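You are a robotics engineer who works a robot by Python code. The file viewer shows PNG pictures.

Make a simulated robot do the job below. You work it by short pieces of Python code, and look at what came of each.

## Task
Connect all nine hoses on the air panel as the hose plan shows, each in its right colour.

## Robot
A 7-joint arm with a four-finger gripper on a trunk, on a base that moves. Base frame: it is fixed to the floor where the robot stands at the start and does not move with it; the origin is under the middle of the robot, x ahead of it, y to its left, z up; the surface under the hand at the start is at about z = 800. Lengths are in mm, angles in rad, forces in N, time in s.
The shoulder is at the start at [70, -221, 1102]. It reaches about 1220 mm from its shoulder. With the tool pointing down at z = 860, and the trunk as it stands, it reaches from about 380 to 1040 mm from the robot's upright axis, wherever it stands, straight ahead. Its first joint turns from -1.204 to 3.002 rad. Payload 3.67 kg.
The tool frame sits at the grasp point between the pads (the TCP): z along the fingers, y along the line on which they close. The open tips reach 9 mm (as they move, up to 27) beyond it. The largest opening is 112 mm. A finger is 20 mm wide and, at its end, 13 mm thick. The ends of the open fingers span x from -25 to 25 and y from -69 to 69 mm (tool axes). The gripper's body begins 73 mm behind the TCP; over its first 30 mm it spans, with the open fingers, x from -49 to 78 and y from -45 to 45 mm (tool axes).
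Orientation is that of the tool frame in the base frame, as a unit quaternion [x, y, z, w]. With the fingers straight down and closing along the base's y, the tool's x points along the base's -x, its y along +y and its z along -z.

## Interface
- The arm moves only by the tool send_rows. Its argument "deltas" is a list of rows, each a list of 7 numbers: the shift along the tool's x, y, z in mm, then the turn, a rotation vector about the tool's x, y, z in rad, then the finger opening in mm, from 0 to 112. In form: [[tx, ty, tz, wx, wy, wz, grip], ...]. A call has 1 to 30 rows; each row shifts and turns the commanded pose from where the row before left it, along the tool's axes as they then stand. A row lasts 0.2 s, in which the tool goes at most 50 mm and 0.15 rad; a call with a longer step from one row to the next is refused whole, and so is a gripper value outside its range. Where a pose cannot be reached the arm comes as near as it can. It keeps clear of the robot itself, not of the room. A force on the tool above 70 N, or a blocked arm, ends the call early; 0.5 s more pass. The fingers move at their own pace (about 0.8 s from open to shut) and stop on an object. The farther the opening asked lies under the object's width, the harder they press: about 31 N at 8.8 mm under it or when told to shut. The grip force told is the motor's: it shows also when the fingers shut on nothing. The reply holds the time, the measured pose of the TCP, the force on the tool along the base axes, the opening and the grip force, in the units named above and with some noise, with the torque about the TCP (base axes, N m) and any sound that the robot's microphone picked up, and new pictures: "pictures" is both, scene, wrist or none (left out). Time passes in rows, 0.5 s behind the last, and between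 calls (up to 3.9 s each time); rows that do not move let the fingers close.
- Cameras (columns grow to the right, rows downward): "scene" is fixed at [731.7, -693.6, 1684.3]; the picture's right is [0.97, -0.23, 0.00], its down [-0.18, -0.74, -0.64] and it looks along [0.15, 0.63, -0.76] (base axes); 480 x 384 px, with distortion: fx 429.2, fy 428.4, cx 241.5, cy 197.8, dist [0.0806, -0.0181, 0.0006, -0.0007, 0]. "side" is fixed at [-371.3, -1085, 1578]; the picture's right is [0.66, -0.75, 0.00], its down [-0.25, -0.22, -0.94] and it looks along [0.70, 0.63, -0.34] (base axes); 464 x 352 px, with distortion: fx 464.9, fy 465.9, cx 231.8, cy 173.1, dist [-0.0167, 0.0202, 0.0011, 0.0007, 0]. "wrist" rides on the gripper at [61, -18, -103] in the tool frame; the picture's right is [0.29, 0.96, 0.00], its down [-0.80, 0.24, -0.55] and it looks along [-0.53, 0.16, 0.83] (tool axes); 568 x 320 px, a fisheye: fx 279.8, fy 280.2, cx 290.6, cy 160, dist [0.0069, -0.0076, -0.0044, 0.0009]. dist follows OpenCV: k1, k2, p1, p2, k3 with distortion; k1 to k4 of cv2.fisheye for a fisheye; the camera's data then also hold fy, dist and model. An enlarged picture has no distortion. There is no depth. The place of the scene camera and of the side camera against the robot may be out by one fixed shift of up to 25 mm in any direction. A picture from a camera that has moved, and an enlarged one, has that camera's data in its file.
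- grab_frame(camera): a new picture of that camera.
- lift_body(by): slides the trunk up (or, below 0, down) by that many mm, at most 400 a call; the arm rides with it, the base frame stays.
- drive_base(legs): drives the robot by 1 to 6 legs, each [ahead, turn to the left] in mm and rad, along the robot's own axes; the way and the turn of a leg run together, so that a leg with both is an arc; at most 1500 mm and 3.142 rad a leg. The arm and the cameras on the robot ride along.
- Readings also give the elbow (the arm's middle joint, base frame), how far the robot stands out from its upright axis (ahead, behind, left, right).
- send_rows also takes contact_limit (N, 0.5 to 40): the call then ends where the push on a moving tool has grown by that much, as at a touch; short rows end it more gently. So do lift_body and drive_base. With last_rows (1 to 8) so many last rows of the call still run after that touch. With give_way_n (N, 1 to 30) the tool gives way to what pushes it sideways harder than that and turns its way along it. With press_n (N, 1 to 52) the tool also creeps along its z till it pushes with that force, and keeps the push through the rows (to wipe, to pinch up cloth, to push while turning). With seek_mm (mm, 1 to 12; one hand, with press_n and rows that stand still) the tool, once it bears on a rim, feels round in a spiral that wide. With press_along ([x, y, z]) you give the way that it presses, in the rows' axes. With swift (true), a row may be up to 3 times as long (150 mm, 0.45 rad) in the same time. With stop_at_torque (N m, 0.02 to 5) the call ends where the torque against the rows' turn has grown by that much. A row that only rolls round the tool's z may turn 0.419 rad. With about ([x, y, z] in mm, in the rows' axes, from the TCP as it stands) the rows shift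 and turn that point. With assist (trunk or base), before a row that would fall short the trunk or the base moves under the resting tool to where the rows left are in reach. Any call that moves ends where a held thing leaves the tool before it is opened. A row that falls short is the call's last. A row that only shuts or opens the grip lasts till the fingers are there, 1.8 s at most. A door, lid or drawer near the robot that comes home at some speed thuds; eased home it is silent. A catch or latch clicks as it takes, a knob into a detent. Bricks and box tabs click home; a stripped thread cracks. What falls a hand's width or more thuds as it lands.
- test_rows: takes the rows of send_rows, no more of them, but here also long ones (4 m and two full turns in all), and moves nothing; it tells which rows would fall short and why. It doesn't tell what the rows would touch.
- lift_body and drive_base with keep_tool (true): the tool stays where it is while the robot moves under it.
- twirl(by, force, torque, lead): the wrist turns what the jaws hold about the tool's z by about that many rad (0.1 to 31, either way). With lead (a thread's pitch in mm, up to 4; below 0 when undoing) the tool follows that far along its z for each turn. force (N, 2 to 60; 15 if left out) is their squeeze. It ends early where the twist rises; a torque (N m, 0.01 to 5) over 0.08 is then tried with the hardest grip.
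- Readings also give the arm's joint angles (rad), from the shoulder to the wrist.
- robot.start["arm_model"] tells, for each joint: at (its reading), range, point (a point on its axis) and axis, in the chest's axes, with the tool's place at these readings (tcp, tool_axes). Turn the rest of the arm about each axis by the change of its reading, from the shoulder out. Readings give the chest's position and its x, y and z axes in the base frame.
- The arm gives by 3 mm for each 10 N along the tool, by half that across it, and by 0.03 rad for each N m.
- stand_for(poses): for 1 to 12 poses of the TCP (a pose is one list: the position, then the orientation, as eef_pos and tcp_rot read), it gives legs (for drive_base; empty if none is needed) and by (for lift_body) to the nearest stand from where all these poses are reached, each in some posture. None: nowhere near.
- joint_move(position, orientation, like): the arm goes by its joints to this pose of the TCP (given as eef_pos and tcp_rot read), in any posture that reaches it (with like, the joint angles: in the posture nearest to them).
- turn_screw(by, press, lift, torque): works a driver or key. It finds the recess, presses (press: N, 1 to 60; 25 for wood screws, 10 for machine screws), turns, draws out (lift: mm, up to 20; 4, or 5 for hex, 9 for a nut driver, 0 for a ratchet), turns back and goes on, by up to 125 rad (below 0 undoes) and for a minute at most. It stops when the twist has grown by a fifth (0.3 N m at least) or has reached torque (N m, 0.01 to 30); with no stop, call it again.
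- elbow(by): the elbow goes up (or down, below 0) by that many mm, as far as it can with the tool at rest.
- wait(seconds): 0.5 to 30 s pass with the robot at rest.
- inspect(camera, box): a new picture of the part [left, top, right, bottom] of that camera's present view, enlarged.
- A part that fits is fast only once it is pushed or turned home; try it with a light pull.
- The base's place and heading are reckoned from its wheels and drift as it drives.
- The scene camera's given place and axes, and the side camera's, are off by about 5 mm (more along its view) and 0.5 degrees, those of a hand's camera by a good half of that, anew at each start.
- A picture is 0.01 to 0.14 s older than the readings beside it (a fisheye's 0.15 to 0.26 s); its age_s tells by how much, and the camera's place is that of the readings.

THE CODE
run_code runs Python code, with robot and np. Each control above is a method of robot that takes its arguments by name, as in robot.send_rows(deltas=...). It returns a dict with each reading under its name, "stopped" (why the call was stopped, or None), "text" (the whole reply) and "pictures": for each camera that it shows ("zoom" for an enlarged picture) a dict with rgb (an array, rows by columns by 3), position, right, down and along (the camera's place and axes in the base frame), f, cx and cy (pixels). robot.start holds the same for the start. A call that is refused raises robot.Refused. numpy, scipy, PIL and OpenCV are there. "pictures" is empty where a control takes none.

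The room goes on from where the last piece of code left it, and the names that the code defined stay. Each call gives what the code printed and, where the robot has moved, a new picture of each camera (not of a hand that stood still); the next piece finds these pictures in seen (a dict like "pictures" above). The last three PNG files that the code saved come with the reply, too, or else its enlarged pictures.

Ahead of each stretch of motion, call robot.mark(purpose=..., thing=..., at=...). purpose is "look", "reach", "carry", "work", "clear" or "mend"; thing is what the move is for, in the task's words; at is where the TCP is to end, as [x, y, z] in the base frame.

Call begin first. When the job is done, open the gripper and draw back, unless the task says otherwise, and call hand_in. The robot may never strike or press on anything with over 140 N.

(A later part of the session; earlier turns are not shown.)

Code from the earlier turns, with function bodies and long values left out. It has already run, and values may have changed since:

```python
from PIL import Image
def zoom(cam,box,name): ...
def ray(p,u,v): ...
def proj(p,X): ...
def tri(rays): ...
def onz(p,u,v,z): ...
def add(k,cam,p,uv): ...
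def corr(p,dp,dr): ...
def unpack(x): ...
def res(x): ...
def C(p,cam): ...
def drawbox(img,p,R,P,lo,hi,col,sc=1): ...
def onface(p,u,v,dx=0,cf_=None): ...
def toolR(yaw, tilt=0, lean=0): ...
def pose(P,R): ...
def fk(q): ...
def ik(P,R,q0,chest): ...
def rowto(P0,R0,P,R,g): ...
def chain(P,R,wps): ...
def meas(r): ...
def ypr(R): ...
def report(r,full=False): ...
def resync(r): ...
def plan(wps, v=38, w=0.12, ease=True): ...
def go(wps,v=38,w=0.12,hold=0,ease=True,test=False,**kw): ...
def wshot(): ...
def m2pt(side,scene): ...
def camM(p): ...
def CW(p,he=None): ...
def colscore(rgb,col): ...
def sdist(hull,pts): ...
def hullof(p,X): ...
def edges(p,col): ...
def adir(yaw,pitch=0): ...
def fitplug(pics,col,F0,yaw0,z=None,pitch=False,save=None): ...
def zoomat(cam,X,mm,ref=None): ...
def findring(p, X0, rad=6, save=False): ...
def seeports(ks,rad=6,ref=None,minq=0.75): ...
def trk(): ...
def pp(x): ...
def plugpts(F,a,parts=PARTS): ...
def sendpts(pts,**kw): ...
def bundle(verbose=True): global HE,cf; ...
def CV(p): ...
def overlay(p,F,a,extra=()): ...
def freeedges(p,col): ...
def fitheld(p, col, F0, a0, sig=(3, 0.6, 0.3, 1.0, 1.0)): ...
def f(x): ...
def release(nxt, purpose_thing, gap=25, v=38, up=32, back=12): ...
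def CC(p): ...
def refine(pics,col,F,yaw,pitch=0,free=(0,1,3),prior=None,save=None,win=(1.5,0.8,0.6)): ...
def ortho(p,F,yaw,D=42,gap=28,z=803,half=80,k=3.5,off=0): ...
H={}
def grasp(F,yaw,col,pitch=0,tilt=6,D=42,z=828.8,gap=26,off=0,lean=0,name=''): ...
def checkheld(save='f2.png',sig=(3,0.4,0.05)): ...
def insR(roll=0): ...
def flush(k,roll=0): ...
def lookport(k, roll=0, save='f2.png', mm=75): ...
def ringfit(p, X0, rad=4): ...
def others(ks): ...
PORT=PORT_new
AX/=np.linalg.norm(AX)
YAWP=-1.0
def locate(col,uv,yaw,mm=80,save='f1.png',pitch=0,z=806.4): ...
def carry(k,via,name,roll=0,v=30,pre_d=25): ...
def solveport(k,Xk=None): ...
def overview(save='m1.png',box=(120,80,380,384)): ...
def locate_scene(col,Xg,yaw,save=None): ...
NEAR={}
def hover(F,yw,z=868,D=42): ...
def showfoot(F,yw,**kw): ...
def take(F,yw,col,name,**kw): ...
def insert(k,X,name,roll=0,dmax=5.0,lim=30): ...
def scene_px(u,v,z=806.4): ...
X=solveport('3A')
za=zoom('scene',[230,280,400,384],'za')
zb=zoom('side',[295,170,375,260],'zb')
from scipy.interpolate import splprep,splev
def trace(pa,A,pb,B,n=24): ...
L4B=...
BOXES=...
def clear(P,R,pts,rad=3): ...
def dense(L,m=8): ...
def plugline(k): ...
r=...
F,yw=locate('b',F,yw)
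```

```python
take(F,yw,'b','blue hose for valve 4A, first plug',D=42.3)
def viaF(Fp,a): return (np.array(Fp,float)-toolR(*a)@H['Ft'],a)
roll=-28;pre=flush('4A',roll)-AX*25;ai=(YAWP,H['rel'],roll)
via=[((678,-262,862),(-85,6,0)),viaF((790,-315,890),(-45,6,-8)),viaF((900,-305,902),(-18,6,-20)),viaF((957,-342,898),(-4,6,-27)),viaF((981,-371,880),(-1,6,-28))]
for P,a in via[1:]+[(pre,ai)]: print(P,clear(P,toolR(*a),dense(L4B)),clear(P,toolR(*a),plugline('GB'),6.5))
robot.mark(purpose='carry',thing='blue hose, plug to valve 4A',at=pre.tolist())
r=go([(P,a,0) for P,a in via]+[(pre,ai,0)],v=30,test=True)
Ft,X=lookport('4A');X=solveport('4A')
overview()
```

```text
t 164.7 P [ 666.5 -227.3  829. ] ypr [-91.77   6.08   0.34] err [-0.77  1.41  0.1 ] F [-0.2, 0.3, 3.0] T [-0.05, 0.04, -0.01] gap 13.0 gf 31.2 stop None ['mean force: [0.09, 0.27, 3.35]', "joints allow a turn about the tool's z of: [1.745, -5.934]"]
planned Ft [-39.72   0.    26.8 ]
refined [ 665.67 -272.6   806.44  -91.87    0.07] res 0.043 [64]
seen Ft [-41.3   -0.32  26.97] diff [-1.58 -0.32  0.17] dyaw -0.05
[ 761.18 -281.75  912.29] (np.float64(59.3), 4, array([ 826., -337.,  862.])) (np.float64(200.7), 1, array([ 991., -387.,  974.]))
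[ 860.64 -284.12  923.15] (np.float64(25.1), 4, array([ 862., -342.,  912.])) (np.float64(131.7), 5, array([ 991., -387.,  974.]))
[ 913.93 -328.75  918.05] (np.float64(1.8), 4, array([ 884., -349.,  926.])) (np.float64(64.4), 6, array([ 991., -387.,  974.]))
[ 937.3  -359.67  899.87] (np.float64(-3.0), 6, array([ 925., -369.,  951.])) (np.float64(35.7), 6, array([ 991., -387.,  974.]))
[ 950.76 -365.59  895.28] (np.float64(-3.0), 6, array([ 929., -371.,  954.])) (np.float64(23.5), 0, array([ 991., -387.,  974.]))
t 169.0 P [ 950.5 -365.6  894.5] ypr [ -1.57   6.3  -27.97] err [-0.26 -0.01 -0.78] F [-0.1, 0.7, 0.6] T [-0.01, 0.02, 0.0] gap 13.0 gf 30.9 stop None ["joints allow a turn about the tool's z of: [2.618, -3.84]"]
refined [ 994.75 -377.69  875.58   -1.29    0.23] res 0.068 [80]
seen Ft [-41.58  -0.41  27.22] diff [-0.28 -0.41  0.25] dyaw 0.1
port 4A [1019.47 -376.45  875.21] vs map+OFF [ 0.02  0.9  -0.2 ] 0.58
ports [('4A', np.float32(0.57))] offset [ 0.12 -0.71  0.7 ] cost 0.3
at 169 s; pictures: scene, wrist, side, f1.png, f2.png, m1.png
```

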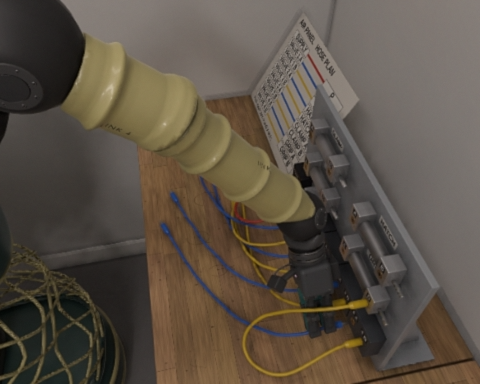

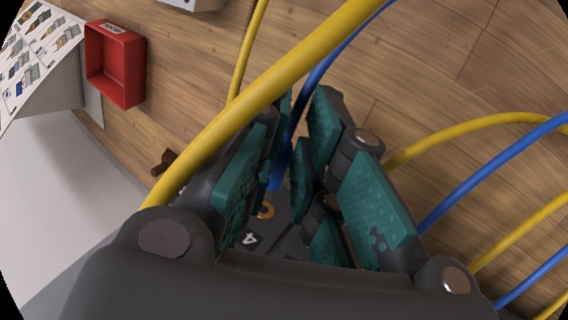

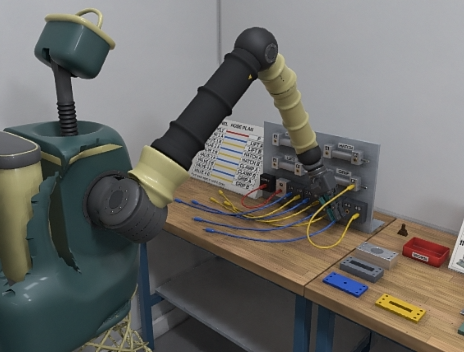

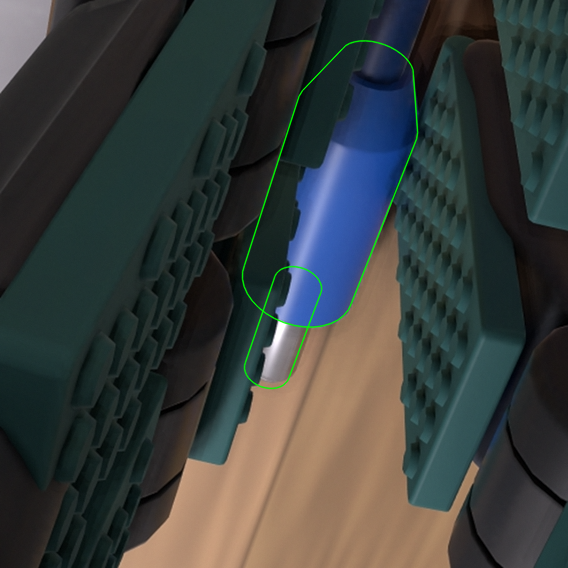

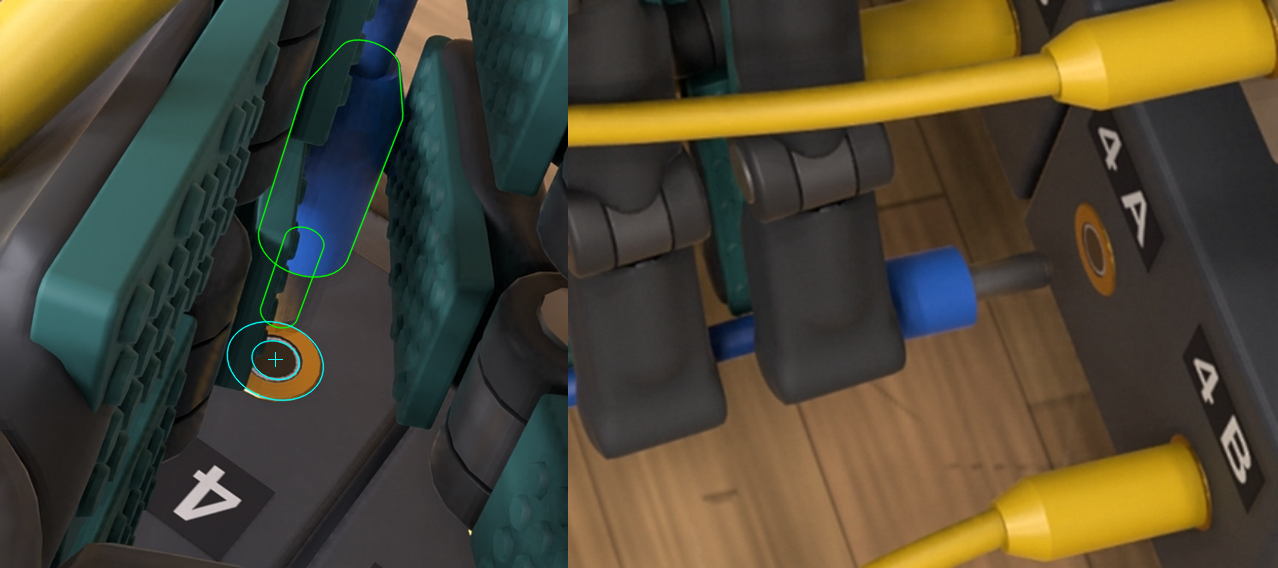

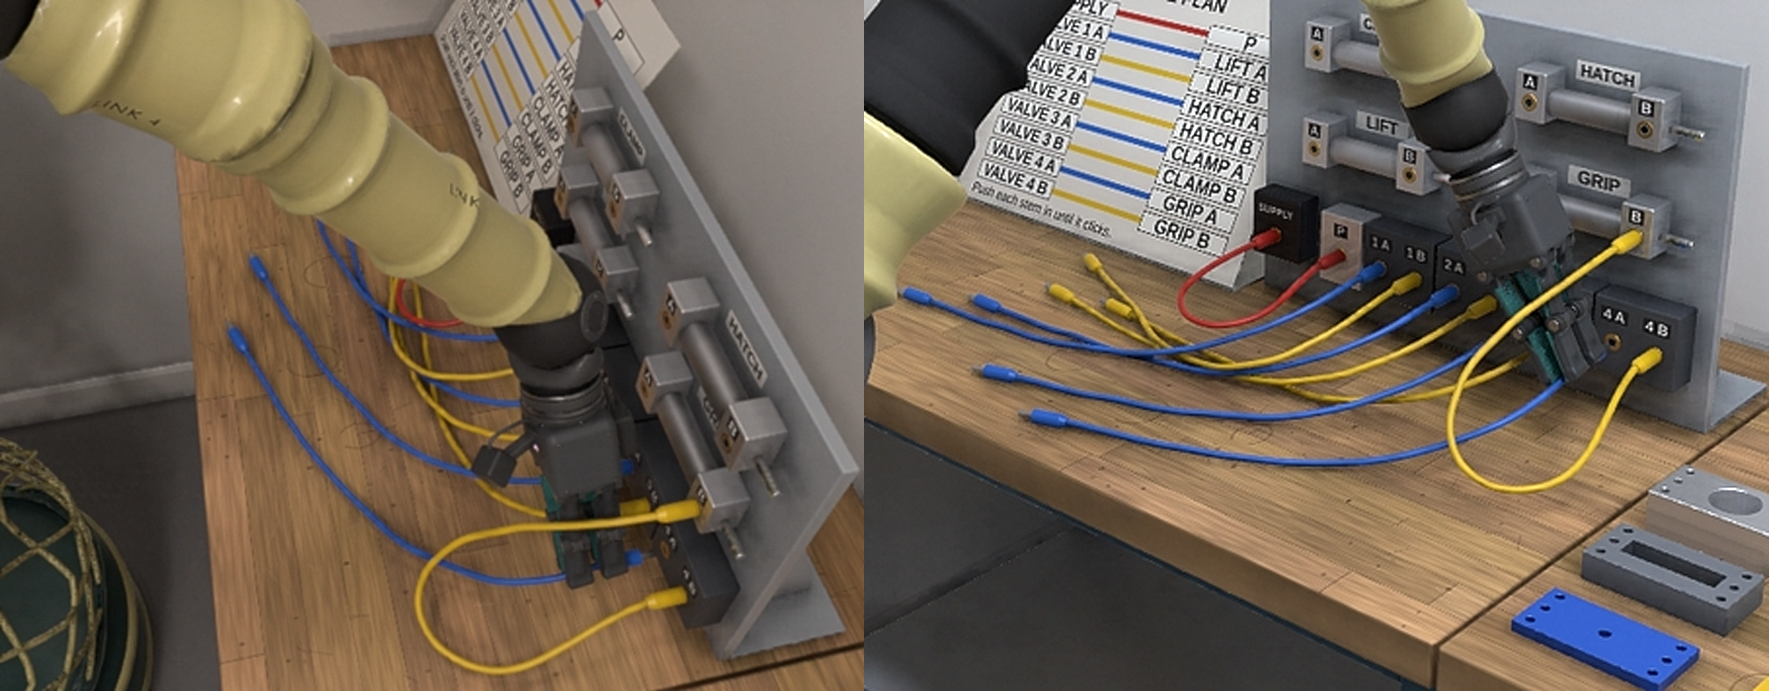

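```python
r=insert('4A',X+[-0.3,0,0.1],'blue hose, push stem into valve 4A',roll=-28)
overview()
```

```text
t 172.4 P [ 972.7 -365.9  895.2] ypr [ -1.39   6.49 -28.09] err [ 0.53 -0.82  0.02] F [6.5, -1.7, -2.1] T [-0.01, -0.03, 0.02] gap 13.0 gf 30.5 stop None ['mean force: [5.95, -2.12, -1.31]', "joints allow a turn about the tool's z of: [2.793, -3.84]", 'heard: snap']
at 172 s; pictures: scene, wrist, side, f2.png, m1.png
```

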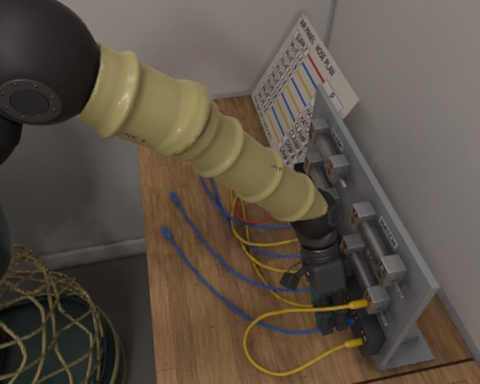

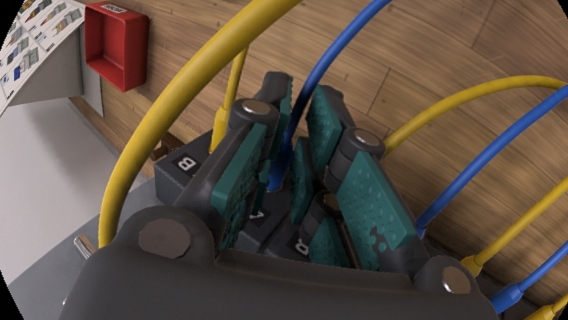

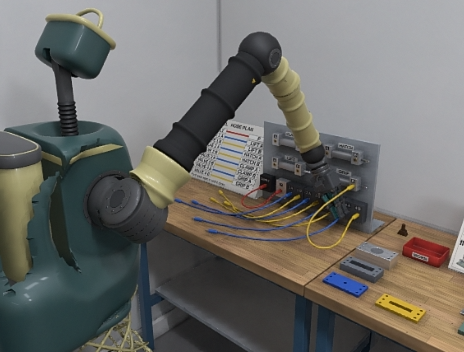

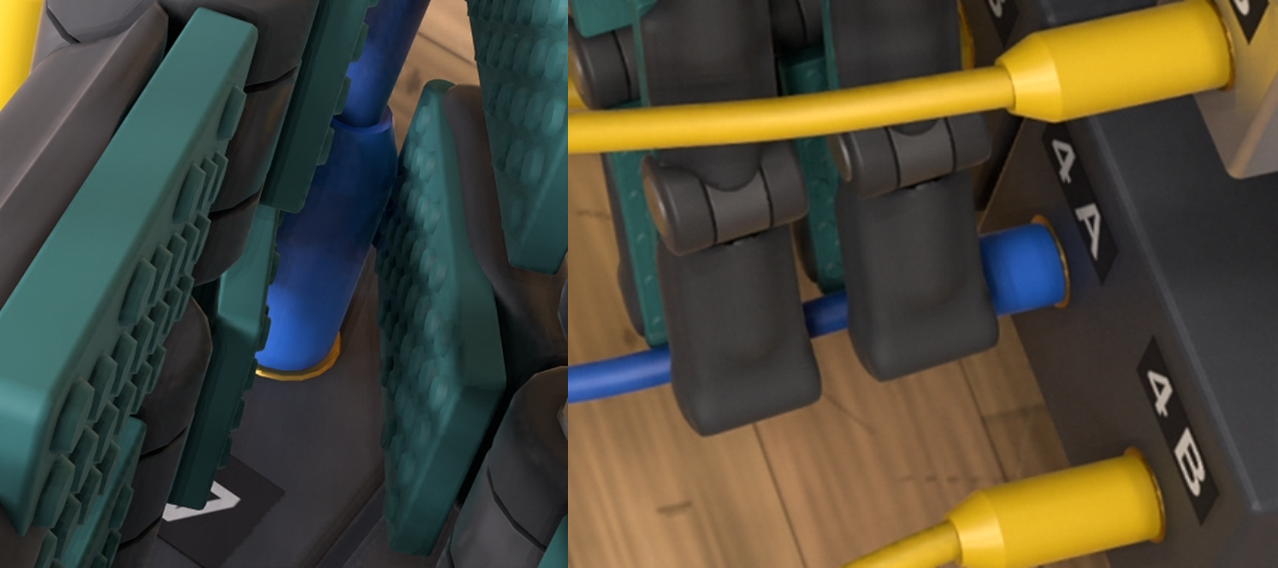

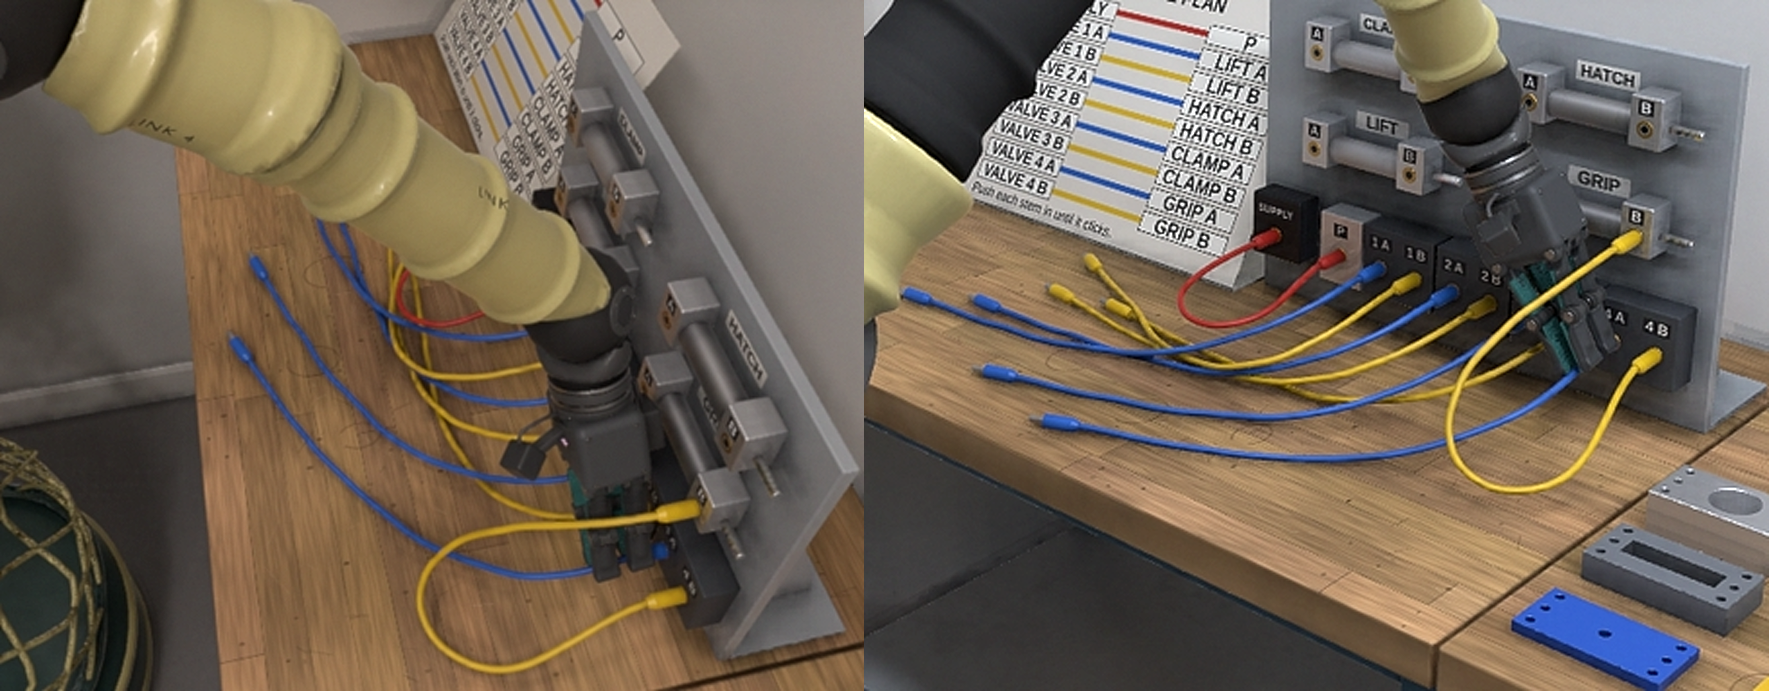

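```python
X=scene_px(166,233);print(X)
F,yw=locate_scene('b',X+adir(108)*12,108,save='f3.png');F=F+[1.5,-0.5,0]
r=release([((925,-295,955),(8,6,-18),24),((790,-170,935),(58,6,-5),24),(hover(F,yw,895)+[10,-14,0],(yw-6,6,0),24),(hover(F,yw,870),(yw,6,0),24)],'blue hose at 4A, on to its other plug',v=40,gap=23,up=42)
F,yw=locate('b',F,yw);showfoot(F,yw,gap=24);print(r['joint angles'])
```

```text
[688.01 -33.38 806.4 ]
scene plug [683.52 -20.22 806.4 ] 112.1 0.14 243
t 177.5 P [701.2 -58.2 869.1] ypr [111.95   5.85  -0.06] err [ 0.38  1.43 -0.9 ] F [0.2, -0.4, -0.3] T [-0.02, -0.01, 0.03] gap 24.2 gf 0.1 stop None ["joints allow a turn about the tool's z of: [4.363, -2.443]"]
refined [685.77 -19.07 807.4  111.73   0.  ] res 0.066 [139]
[2.334, 0.433, 0.672, 2.244, -1.133, -0.723, -0.665]
at 177 s; pictures: scene, wrist, side, f3.png, f1.png, m1.png
```

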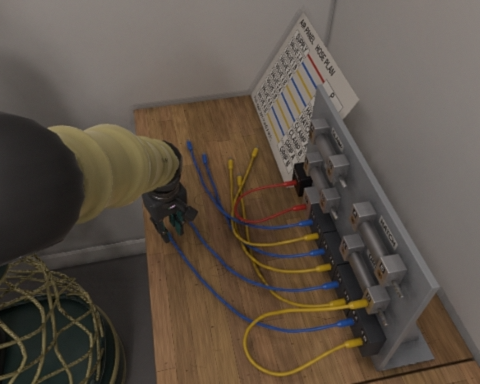

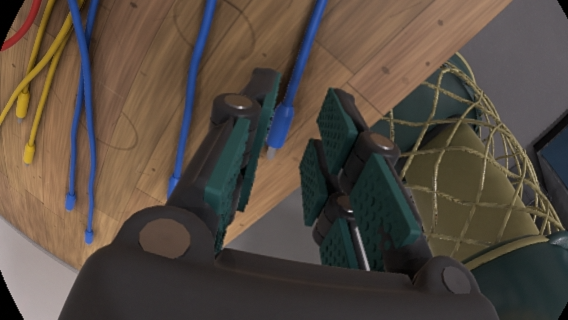

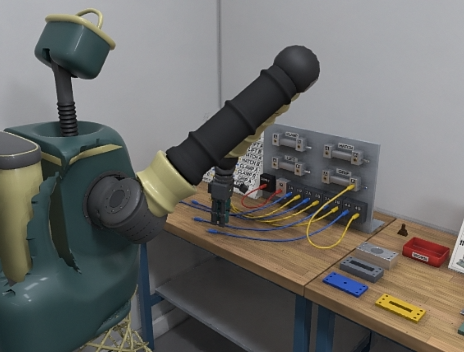

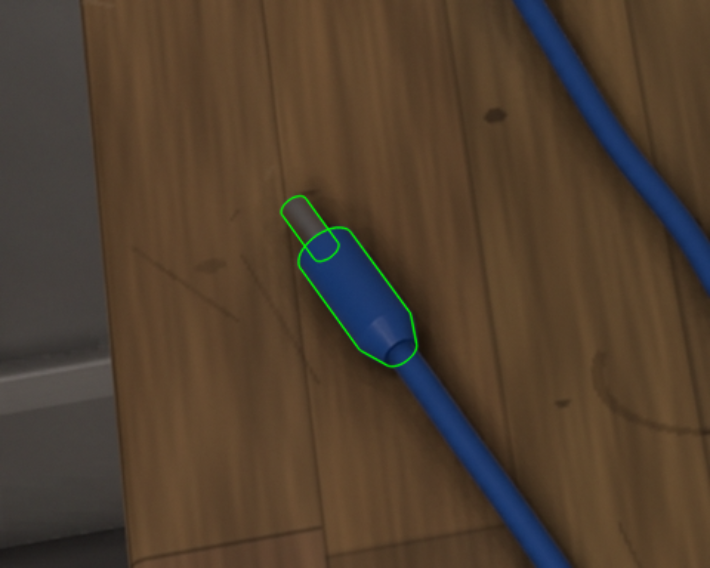

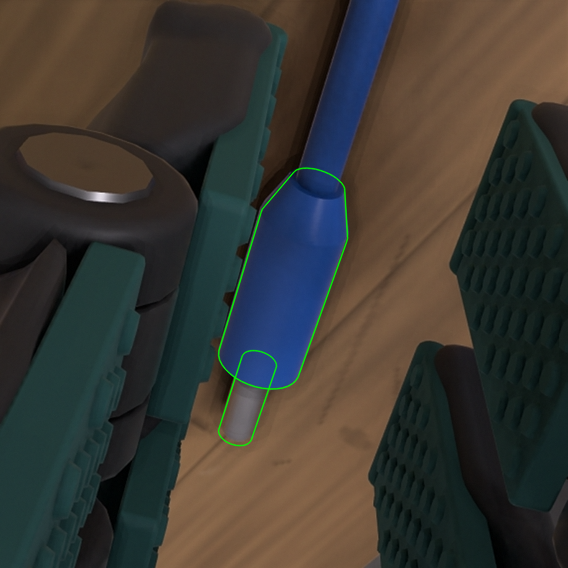

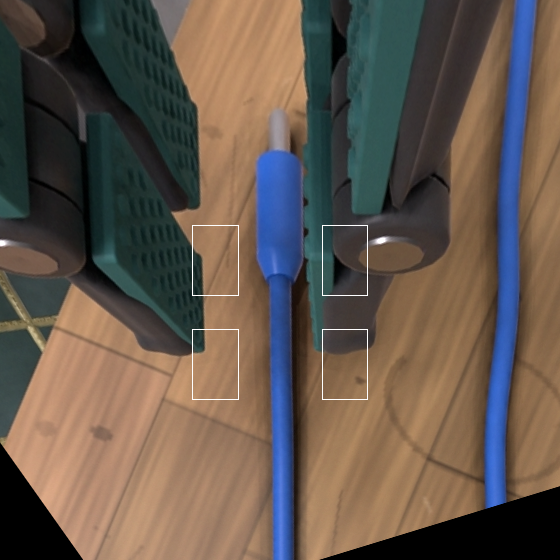

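```python
take(F,yw,'b','blue hose from valve 4A, second plug',D=42.3)
r=carry('GA',[((716,-84,882),(100,6,0)),((790,-185,982),(52,6,0)),((885,-263,1000),(10,6,0))],'blue hose, plug to GRIP A',v=36)
Ft,X=lookport('GA');X=solveport('GA')
overview()
```

```text
t 180.2 P [701.7 -56.7 828.8] ypr [111.63   6.01  -0.08] err [ 0.27  1.66 -0.1 ] F [0.5, -0.2, 2.2] T [0.02, -0.05, -0.02] gap 12.9 gf 30.7 stop None ['mean force: [0.56, 0.03, 2.39]', "joints allow a turn about the tool's z of: [4.538, -2.443]"]
planned Ft [-39.75   0.    26.52]
refined [686.4  -19.86 806.71 113.46   0.04] res 0.082 [82]
seen Ft [-38.77  -0.18  26.41] diff [ 0.98 -0.18 -0.1 ] dyaw 1.83
t 184.4 P [ 953.6 -277.9  996.9] ypr [-1.16  6.08 -0.28] err [-1.22  0.18 -0.7 ] F [0.2, 0.5, -0.1] T [-0.02, 0.0, 0.0] gap 12.9 gf 30.6 stop None ["joints allow a turn about the tool's z of: [3.491, -3.665]"]
refined [ 996.08 -279.32  975.48   -0.1     0.13] res 0.082 [89]
seen Ft [-38.69  -0.31  26.41] diff [ 0.08 -0.31 -0.01] dyaw 1.06
port GA [1021.12 -279.52  975.09] vs map+OFF [-0.01 -0.3  -0.3 ] 0.55
ports [('GA', np.float32(0.55)), ('LA', np.float32(0.76))] offset [ 0.66 -1.75  0.3 ] cost 0.6
at 189 s; pictures: scene, wrist, side, f1.png, f2.png, m1.png
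```

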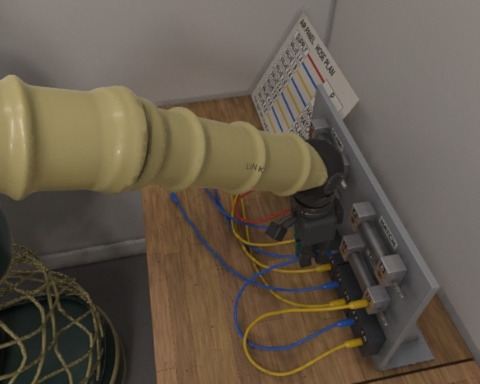

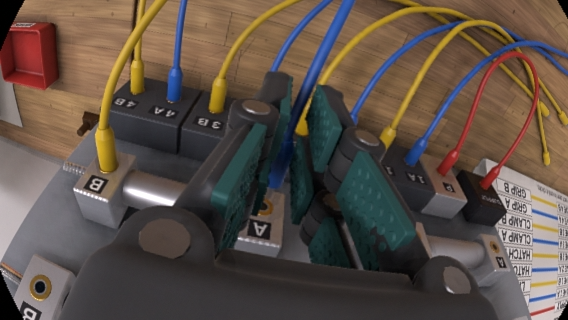

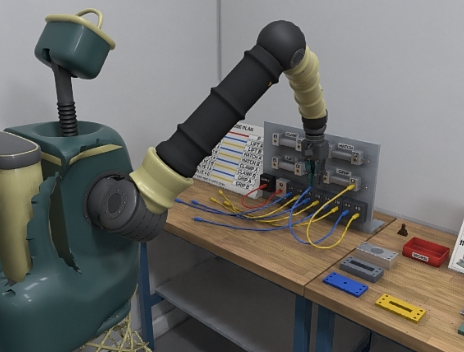

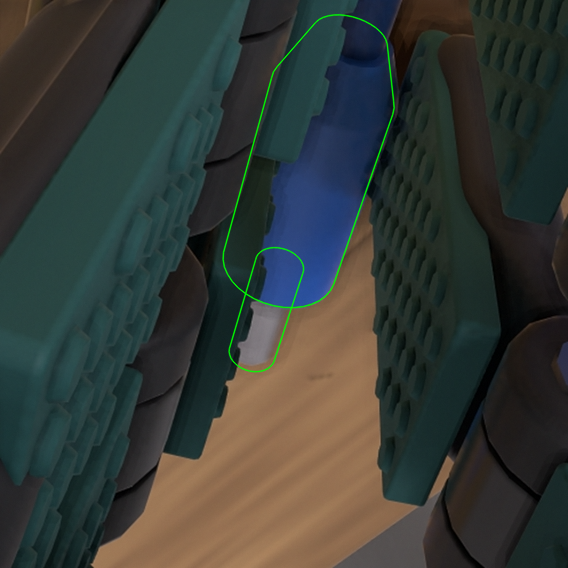

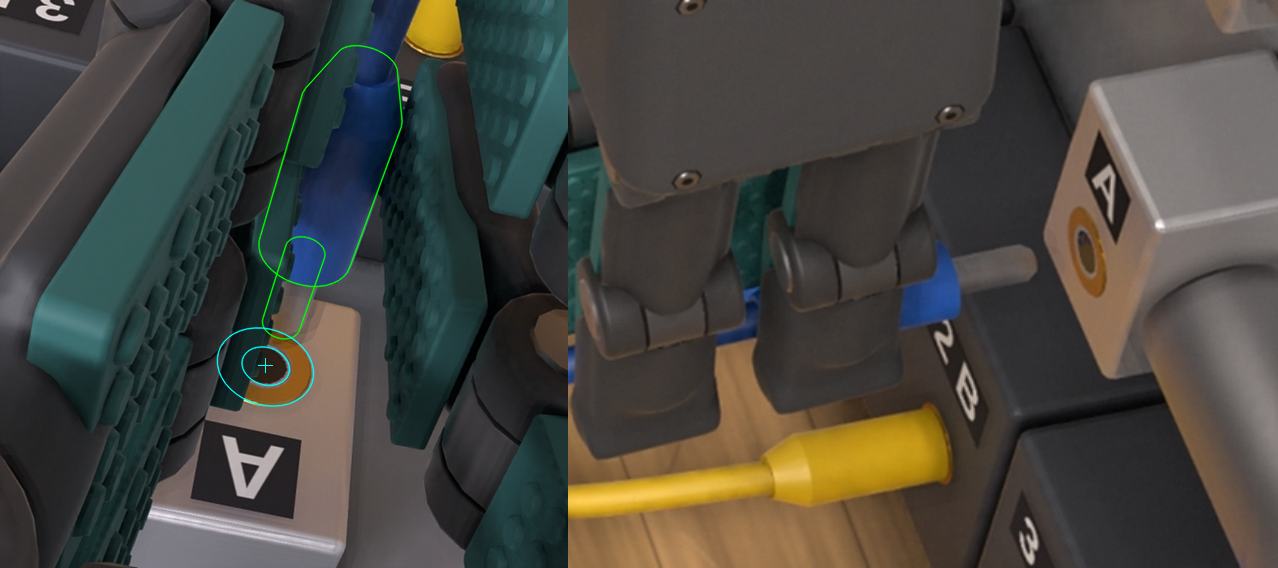

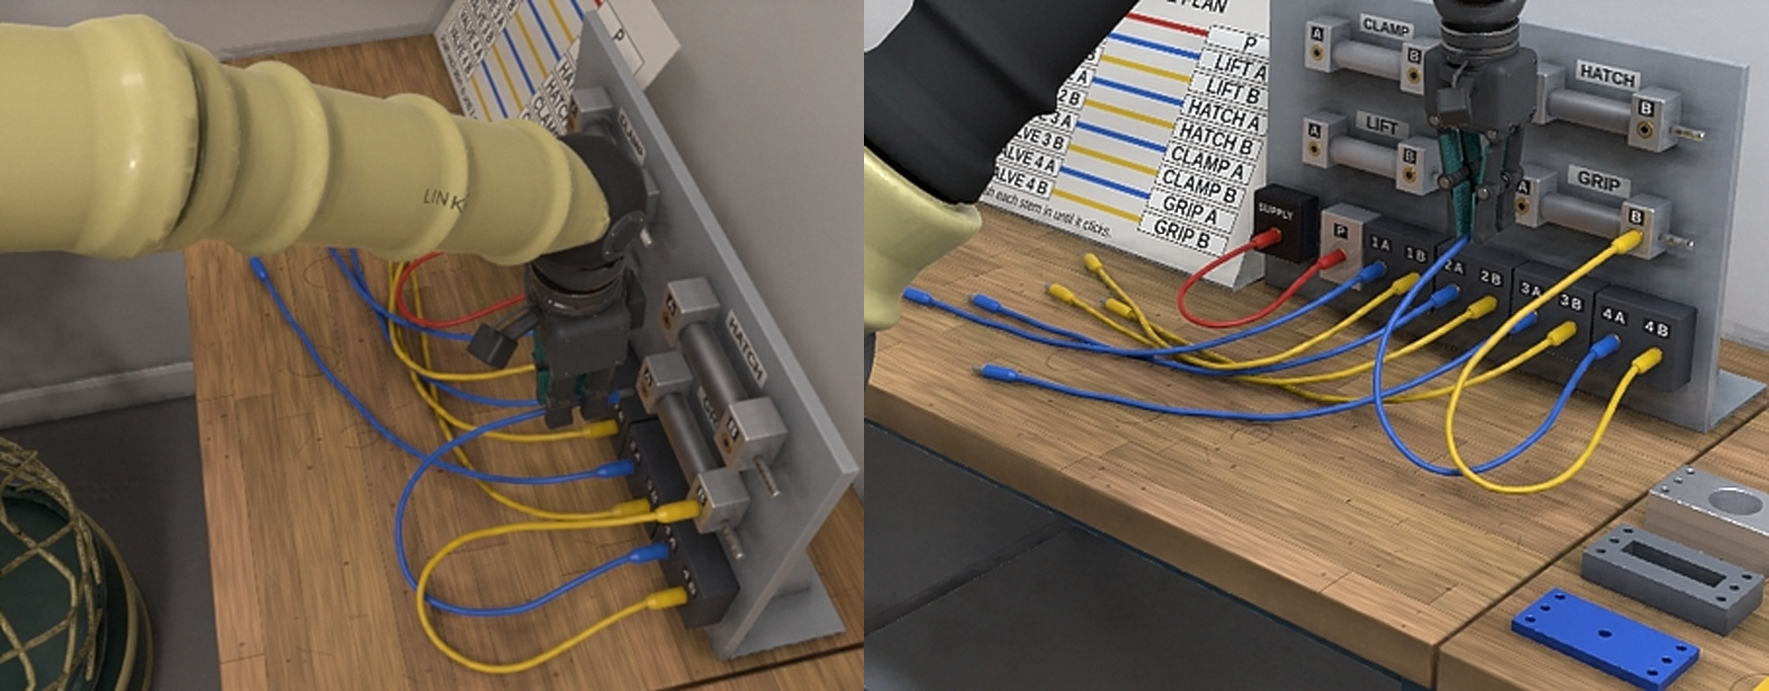

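```python
r=insert('GA',X+[-0.3,-0.2,0.2],'blue hose, push stem into GRIP A',dmax=4.5)
overview()
```

```text
t 192.7 P [ 977.5 -277.5  996.6] ypr [-1.03  6.42  0.06] err [ 0.73  1.29 -0.6 ] F [3.8, 0.2, 1.7] T [-0.01, -0.05, -0.06] gap 12.9 gf 30.7 stop None ['mean force: [3.7, -0.57, 0.16]', "joints allow a turn about the tool's z of: [3.491, -3.665]", 'heard: snap']
at 193 s; pictures: scene, wrist, side, f2.png, m1.png
```

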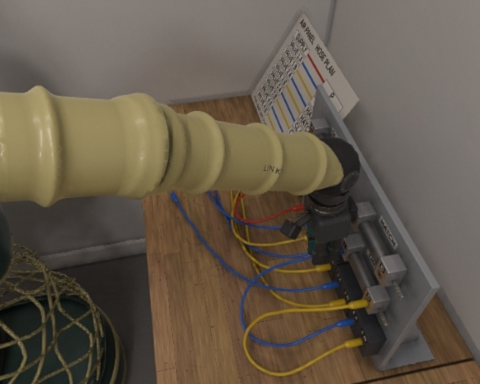

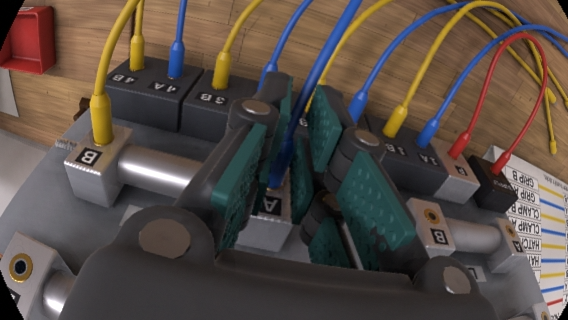

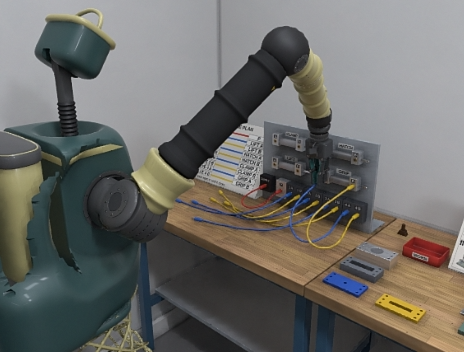

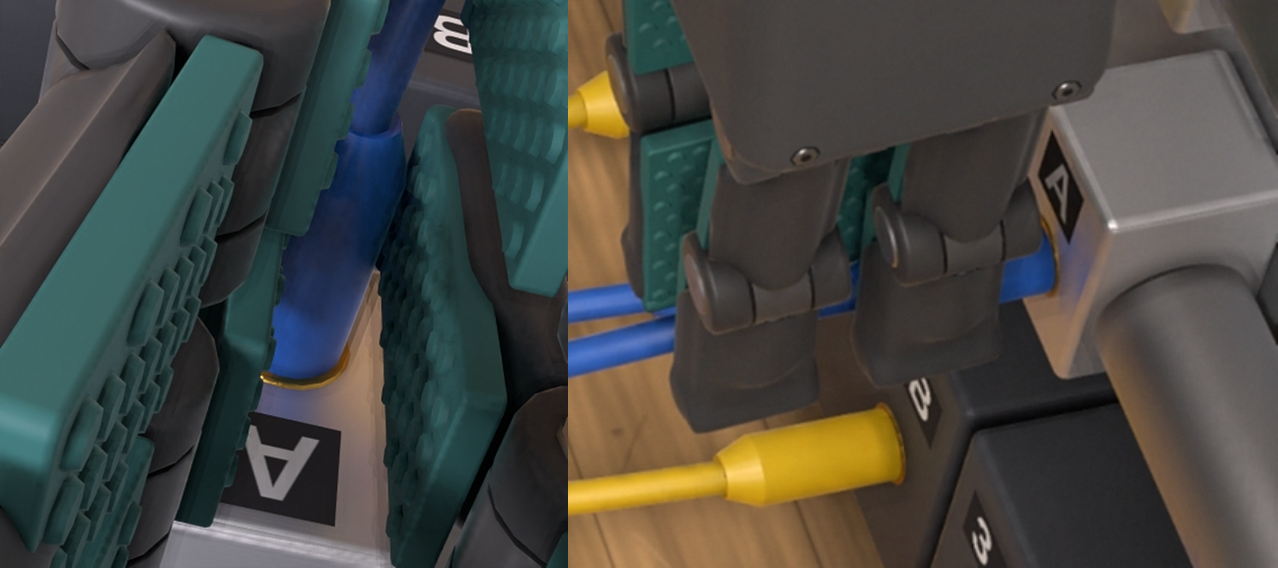

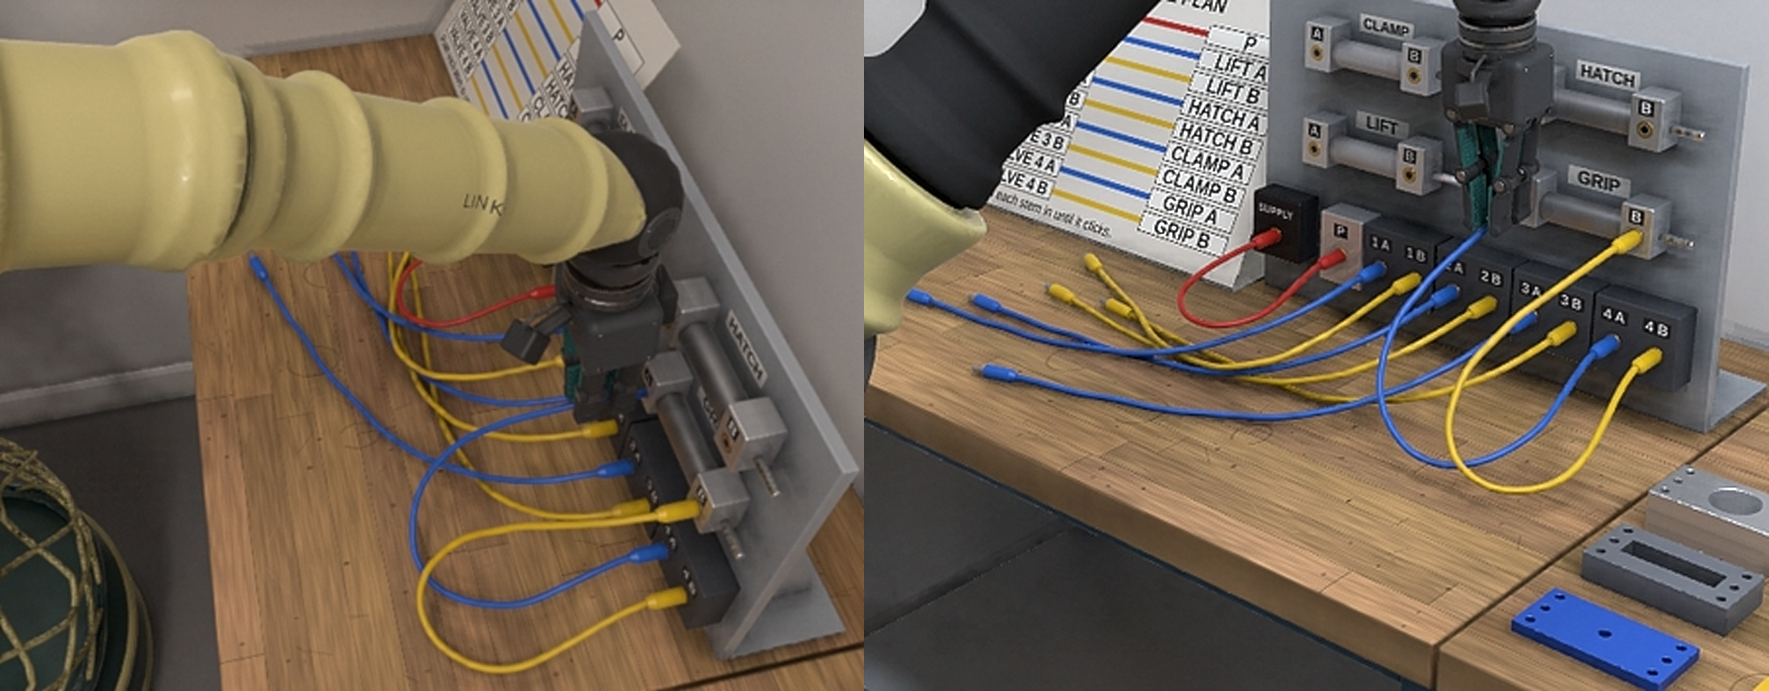

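```python
print(scene_px(189,146),scene_px(205,159),scene_px(230,163),scene_px(255,153),scene_px(240,181),scene_px(175,198))
zs=C(robot.inspect(camera='side',box=[160,180,240,230])['pictures']['zoom'],'side')
X=scene_px(189,146)
F,yw,_,e,n=fitplug([zs],'b',X+adir(97)*12,97,z=806.4,save='f3.png');print(F,yw,e,n)
F=(F+X+adir(97)*13)/2;yw=97
r=release([((890,-100,1025),(40,6,0),24),(hover(F,yw,925)+[10,-40,0],(yw-8,6,0),24),(hover(F,yw,872),(yw,6,0),24)],'blue hose at GRIP A, on to the free plug of hose 1A',v=44,gap=24)
F,yw=locate('b',F,yw);showfoot(F,yw,gap=24);print(r['joint angles'])
```

```text
[790.37 264.64 806.4 ] [826.53 200.52 806.4 ] [892.65 168.47 806.4 ] [971.72 191.76 806.4 ] [904.6   94.46 806.4 ] [724.15  74.33 806.4 ]
[792.83 273.72 806.4 ] 88.24207634492956 0.4950232607570839 84
t 197.4 P [797.1 234.5 871.8] ypr [96.66  5.69  0.16] err [ 1.17  0.56 -0.2 ] F [0.3, -0.5, 0.3] T [0.01, 0.01, 0.01] gap 24.0 gf 0.1 stop None ["joints allow a turn about the tool's z of: [1.745, -2.793]"]
refined [795.82 279.75 807.4   92.29   0.  ] res 0.024 [42]
[2.152, -0.058, 0.901, 1.696, -0.873, -0.824, -0.401]
at 197 s; pictures: scene, wrist, side, f3.png, f1.png, m1.png
```

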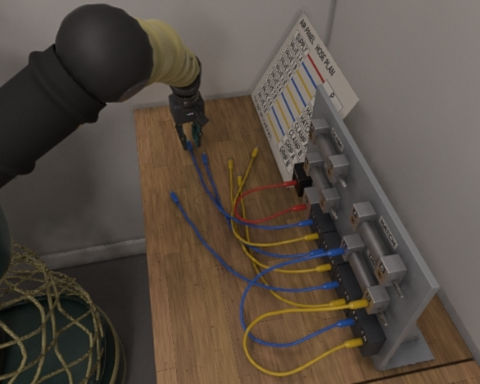

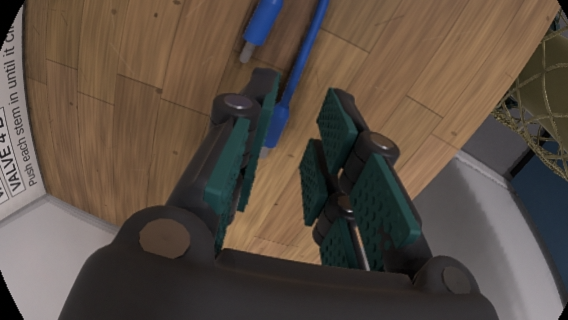

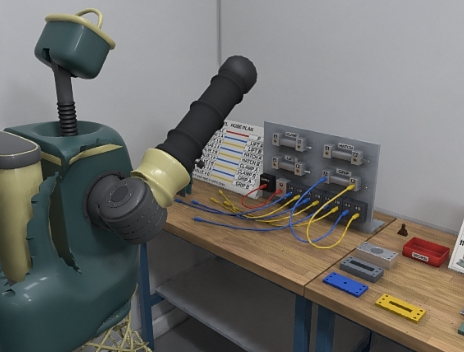

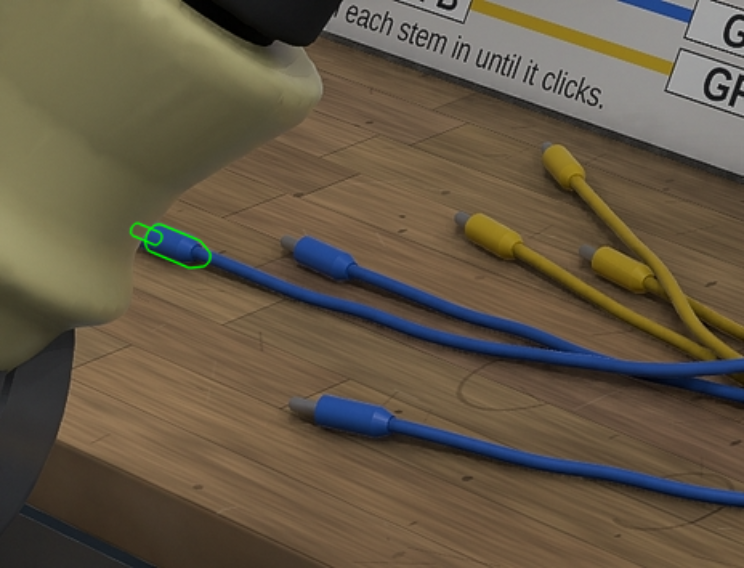

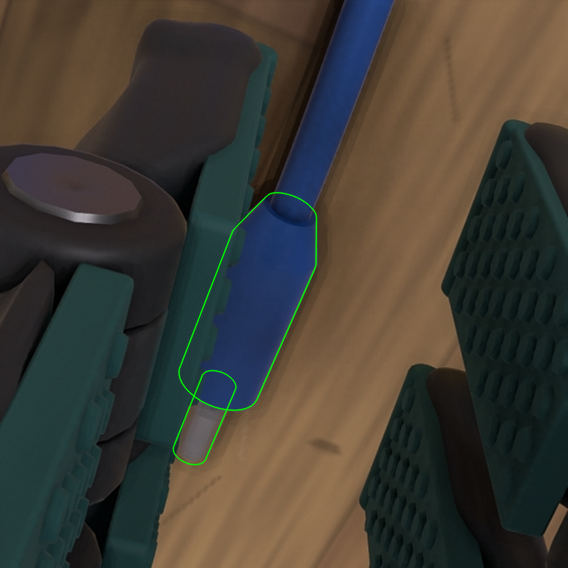

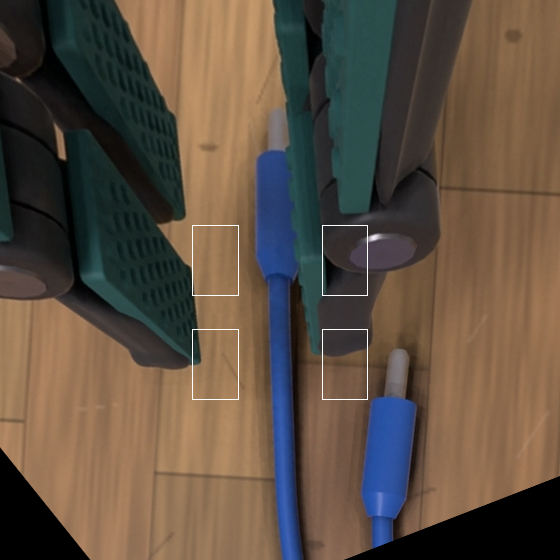

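```python
take(F,yw,'b','blue hose from valve 1A, second plug',D=42.8,gap=22,off=1.5)
r=carry('LA',[((780,195,862),(92,6,0)),((738,60,905),(70,6,0)),((790,-25,985),(30,6,0)),((885,-46,1000),(5,6,0))],'blue hose, plug to LIFT A',v=36)
Ft,X=lookport('LA');X=solveport('LA')
overview()
```

```text
t 200.0 P [795.8 238.5 829.2] ypr [92.34  6.16 -0.29] err [-0.23  1.57  0.3 ] F [-0.7, 0.2, 1.9] T [0.03, 0.05, 0.02] gap 12.6 gf 30.5 stop None ['mean force: [-0.3, -0.24, 1.71]', "joints allow a turn about the tool's z of: [1.571, -2.793]"]
planned Ft [-40.26   0.    26.37]
refined [794.9  278.69 807.03  93.68   0.19] res 0.056 [46]
seen Ft [-39.17  -0.45  26.25] diff [ 1.09 -0.45 -0.12] dyaw 1.35
t 204.5 P [959.1 -49.9 996.3] ypr [-0.79  6.07  0.27] err [ 0.78 -0.81 -1.23] F [0.7, 0.7, -0.6] T [0.04, 0.01, -0.02] gap 12.6 gf 30.9 stop None ["joints allow a turn about the tool's z of: [1.745, -4.014]"]
refined [999.96 -49.9  975.59   0.45   0.1 ] res 0.133 [85]
seen Ft [-39.08  -0.29  26.24] diff [ 0.1  -0.29 -0.01] dyaw 1.23
port LA [1025.05  -48.34  974.82] vs map+OFF [ 0.03  1.9  -0.7 ] 0.59
ports [('LA', np.float32(0.6)), ('LB', np.float32(0.84))] offset [-1.02  0.18  1.19] cost 2.0
at 205 s; pictures: scene, wrist, side, f1.png, f2.png, m1.png
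```

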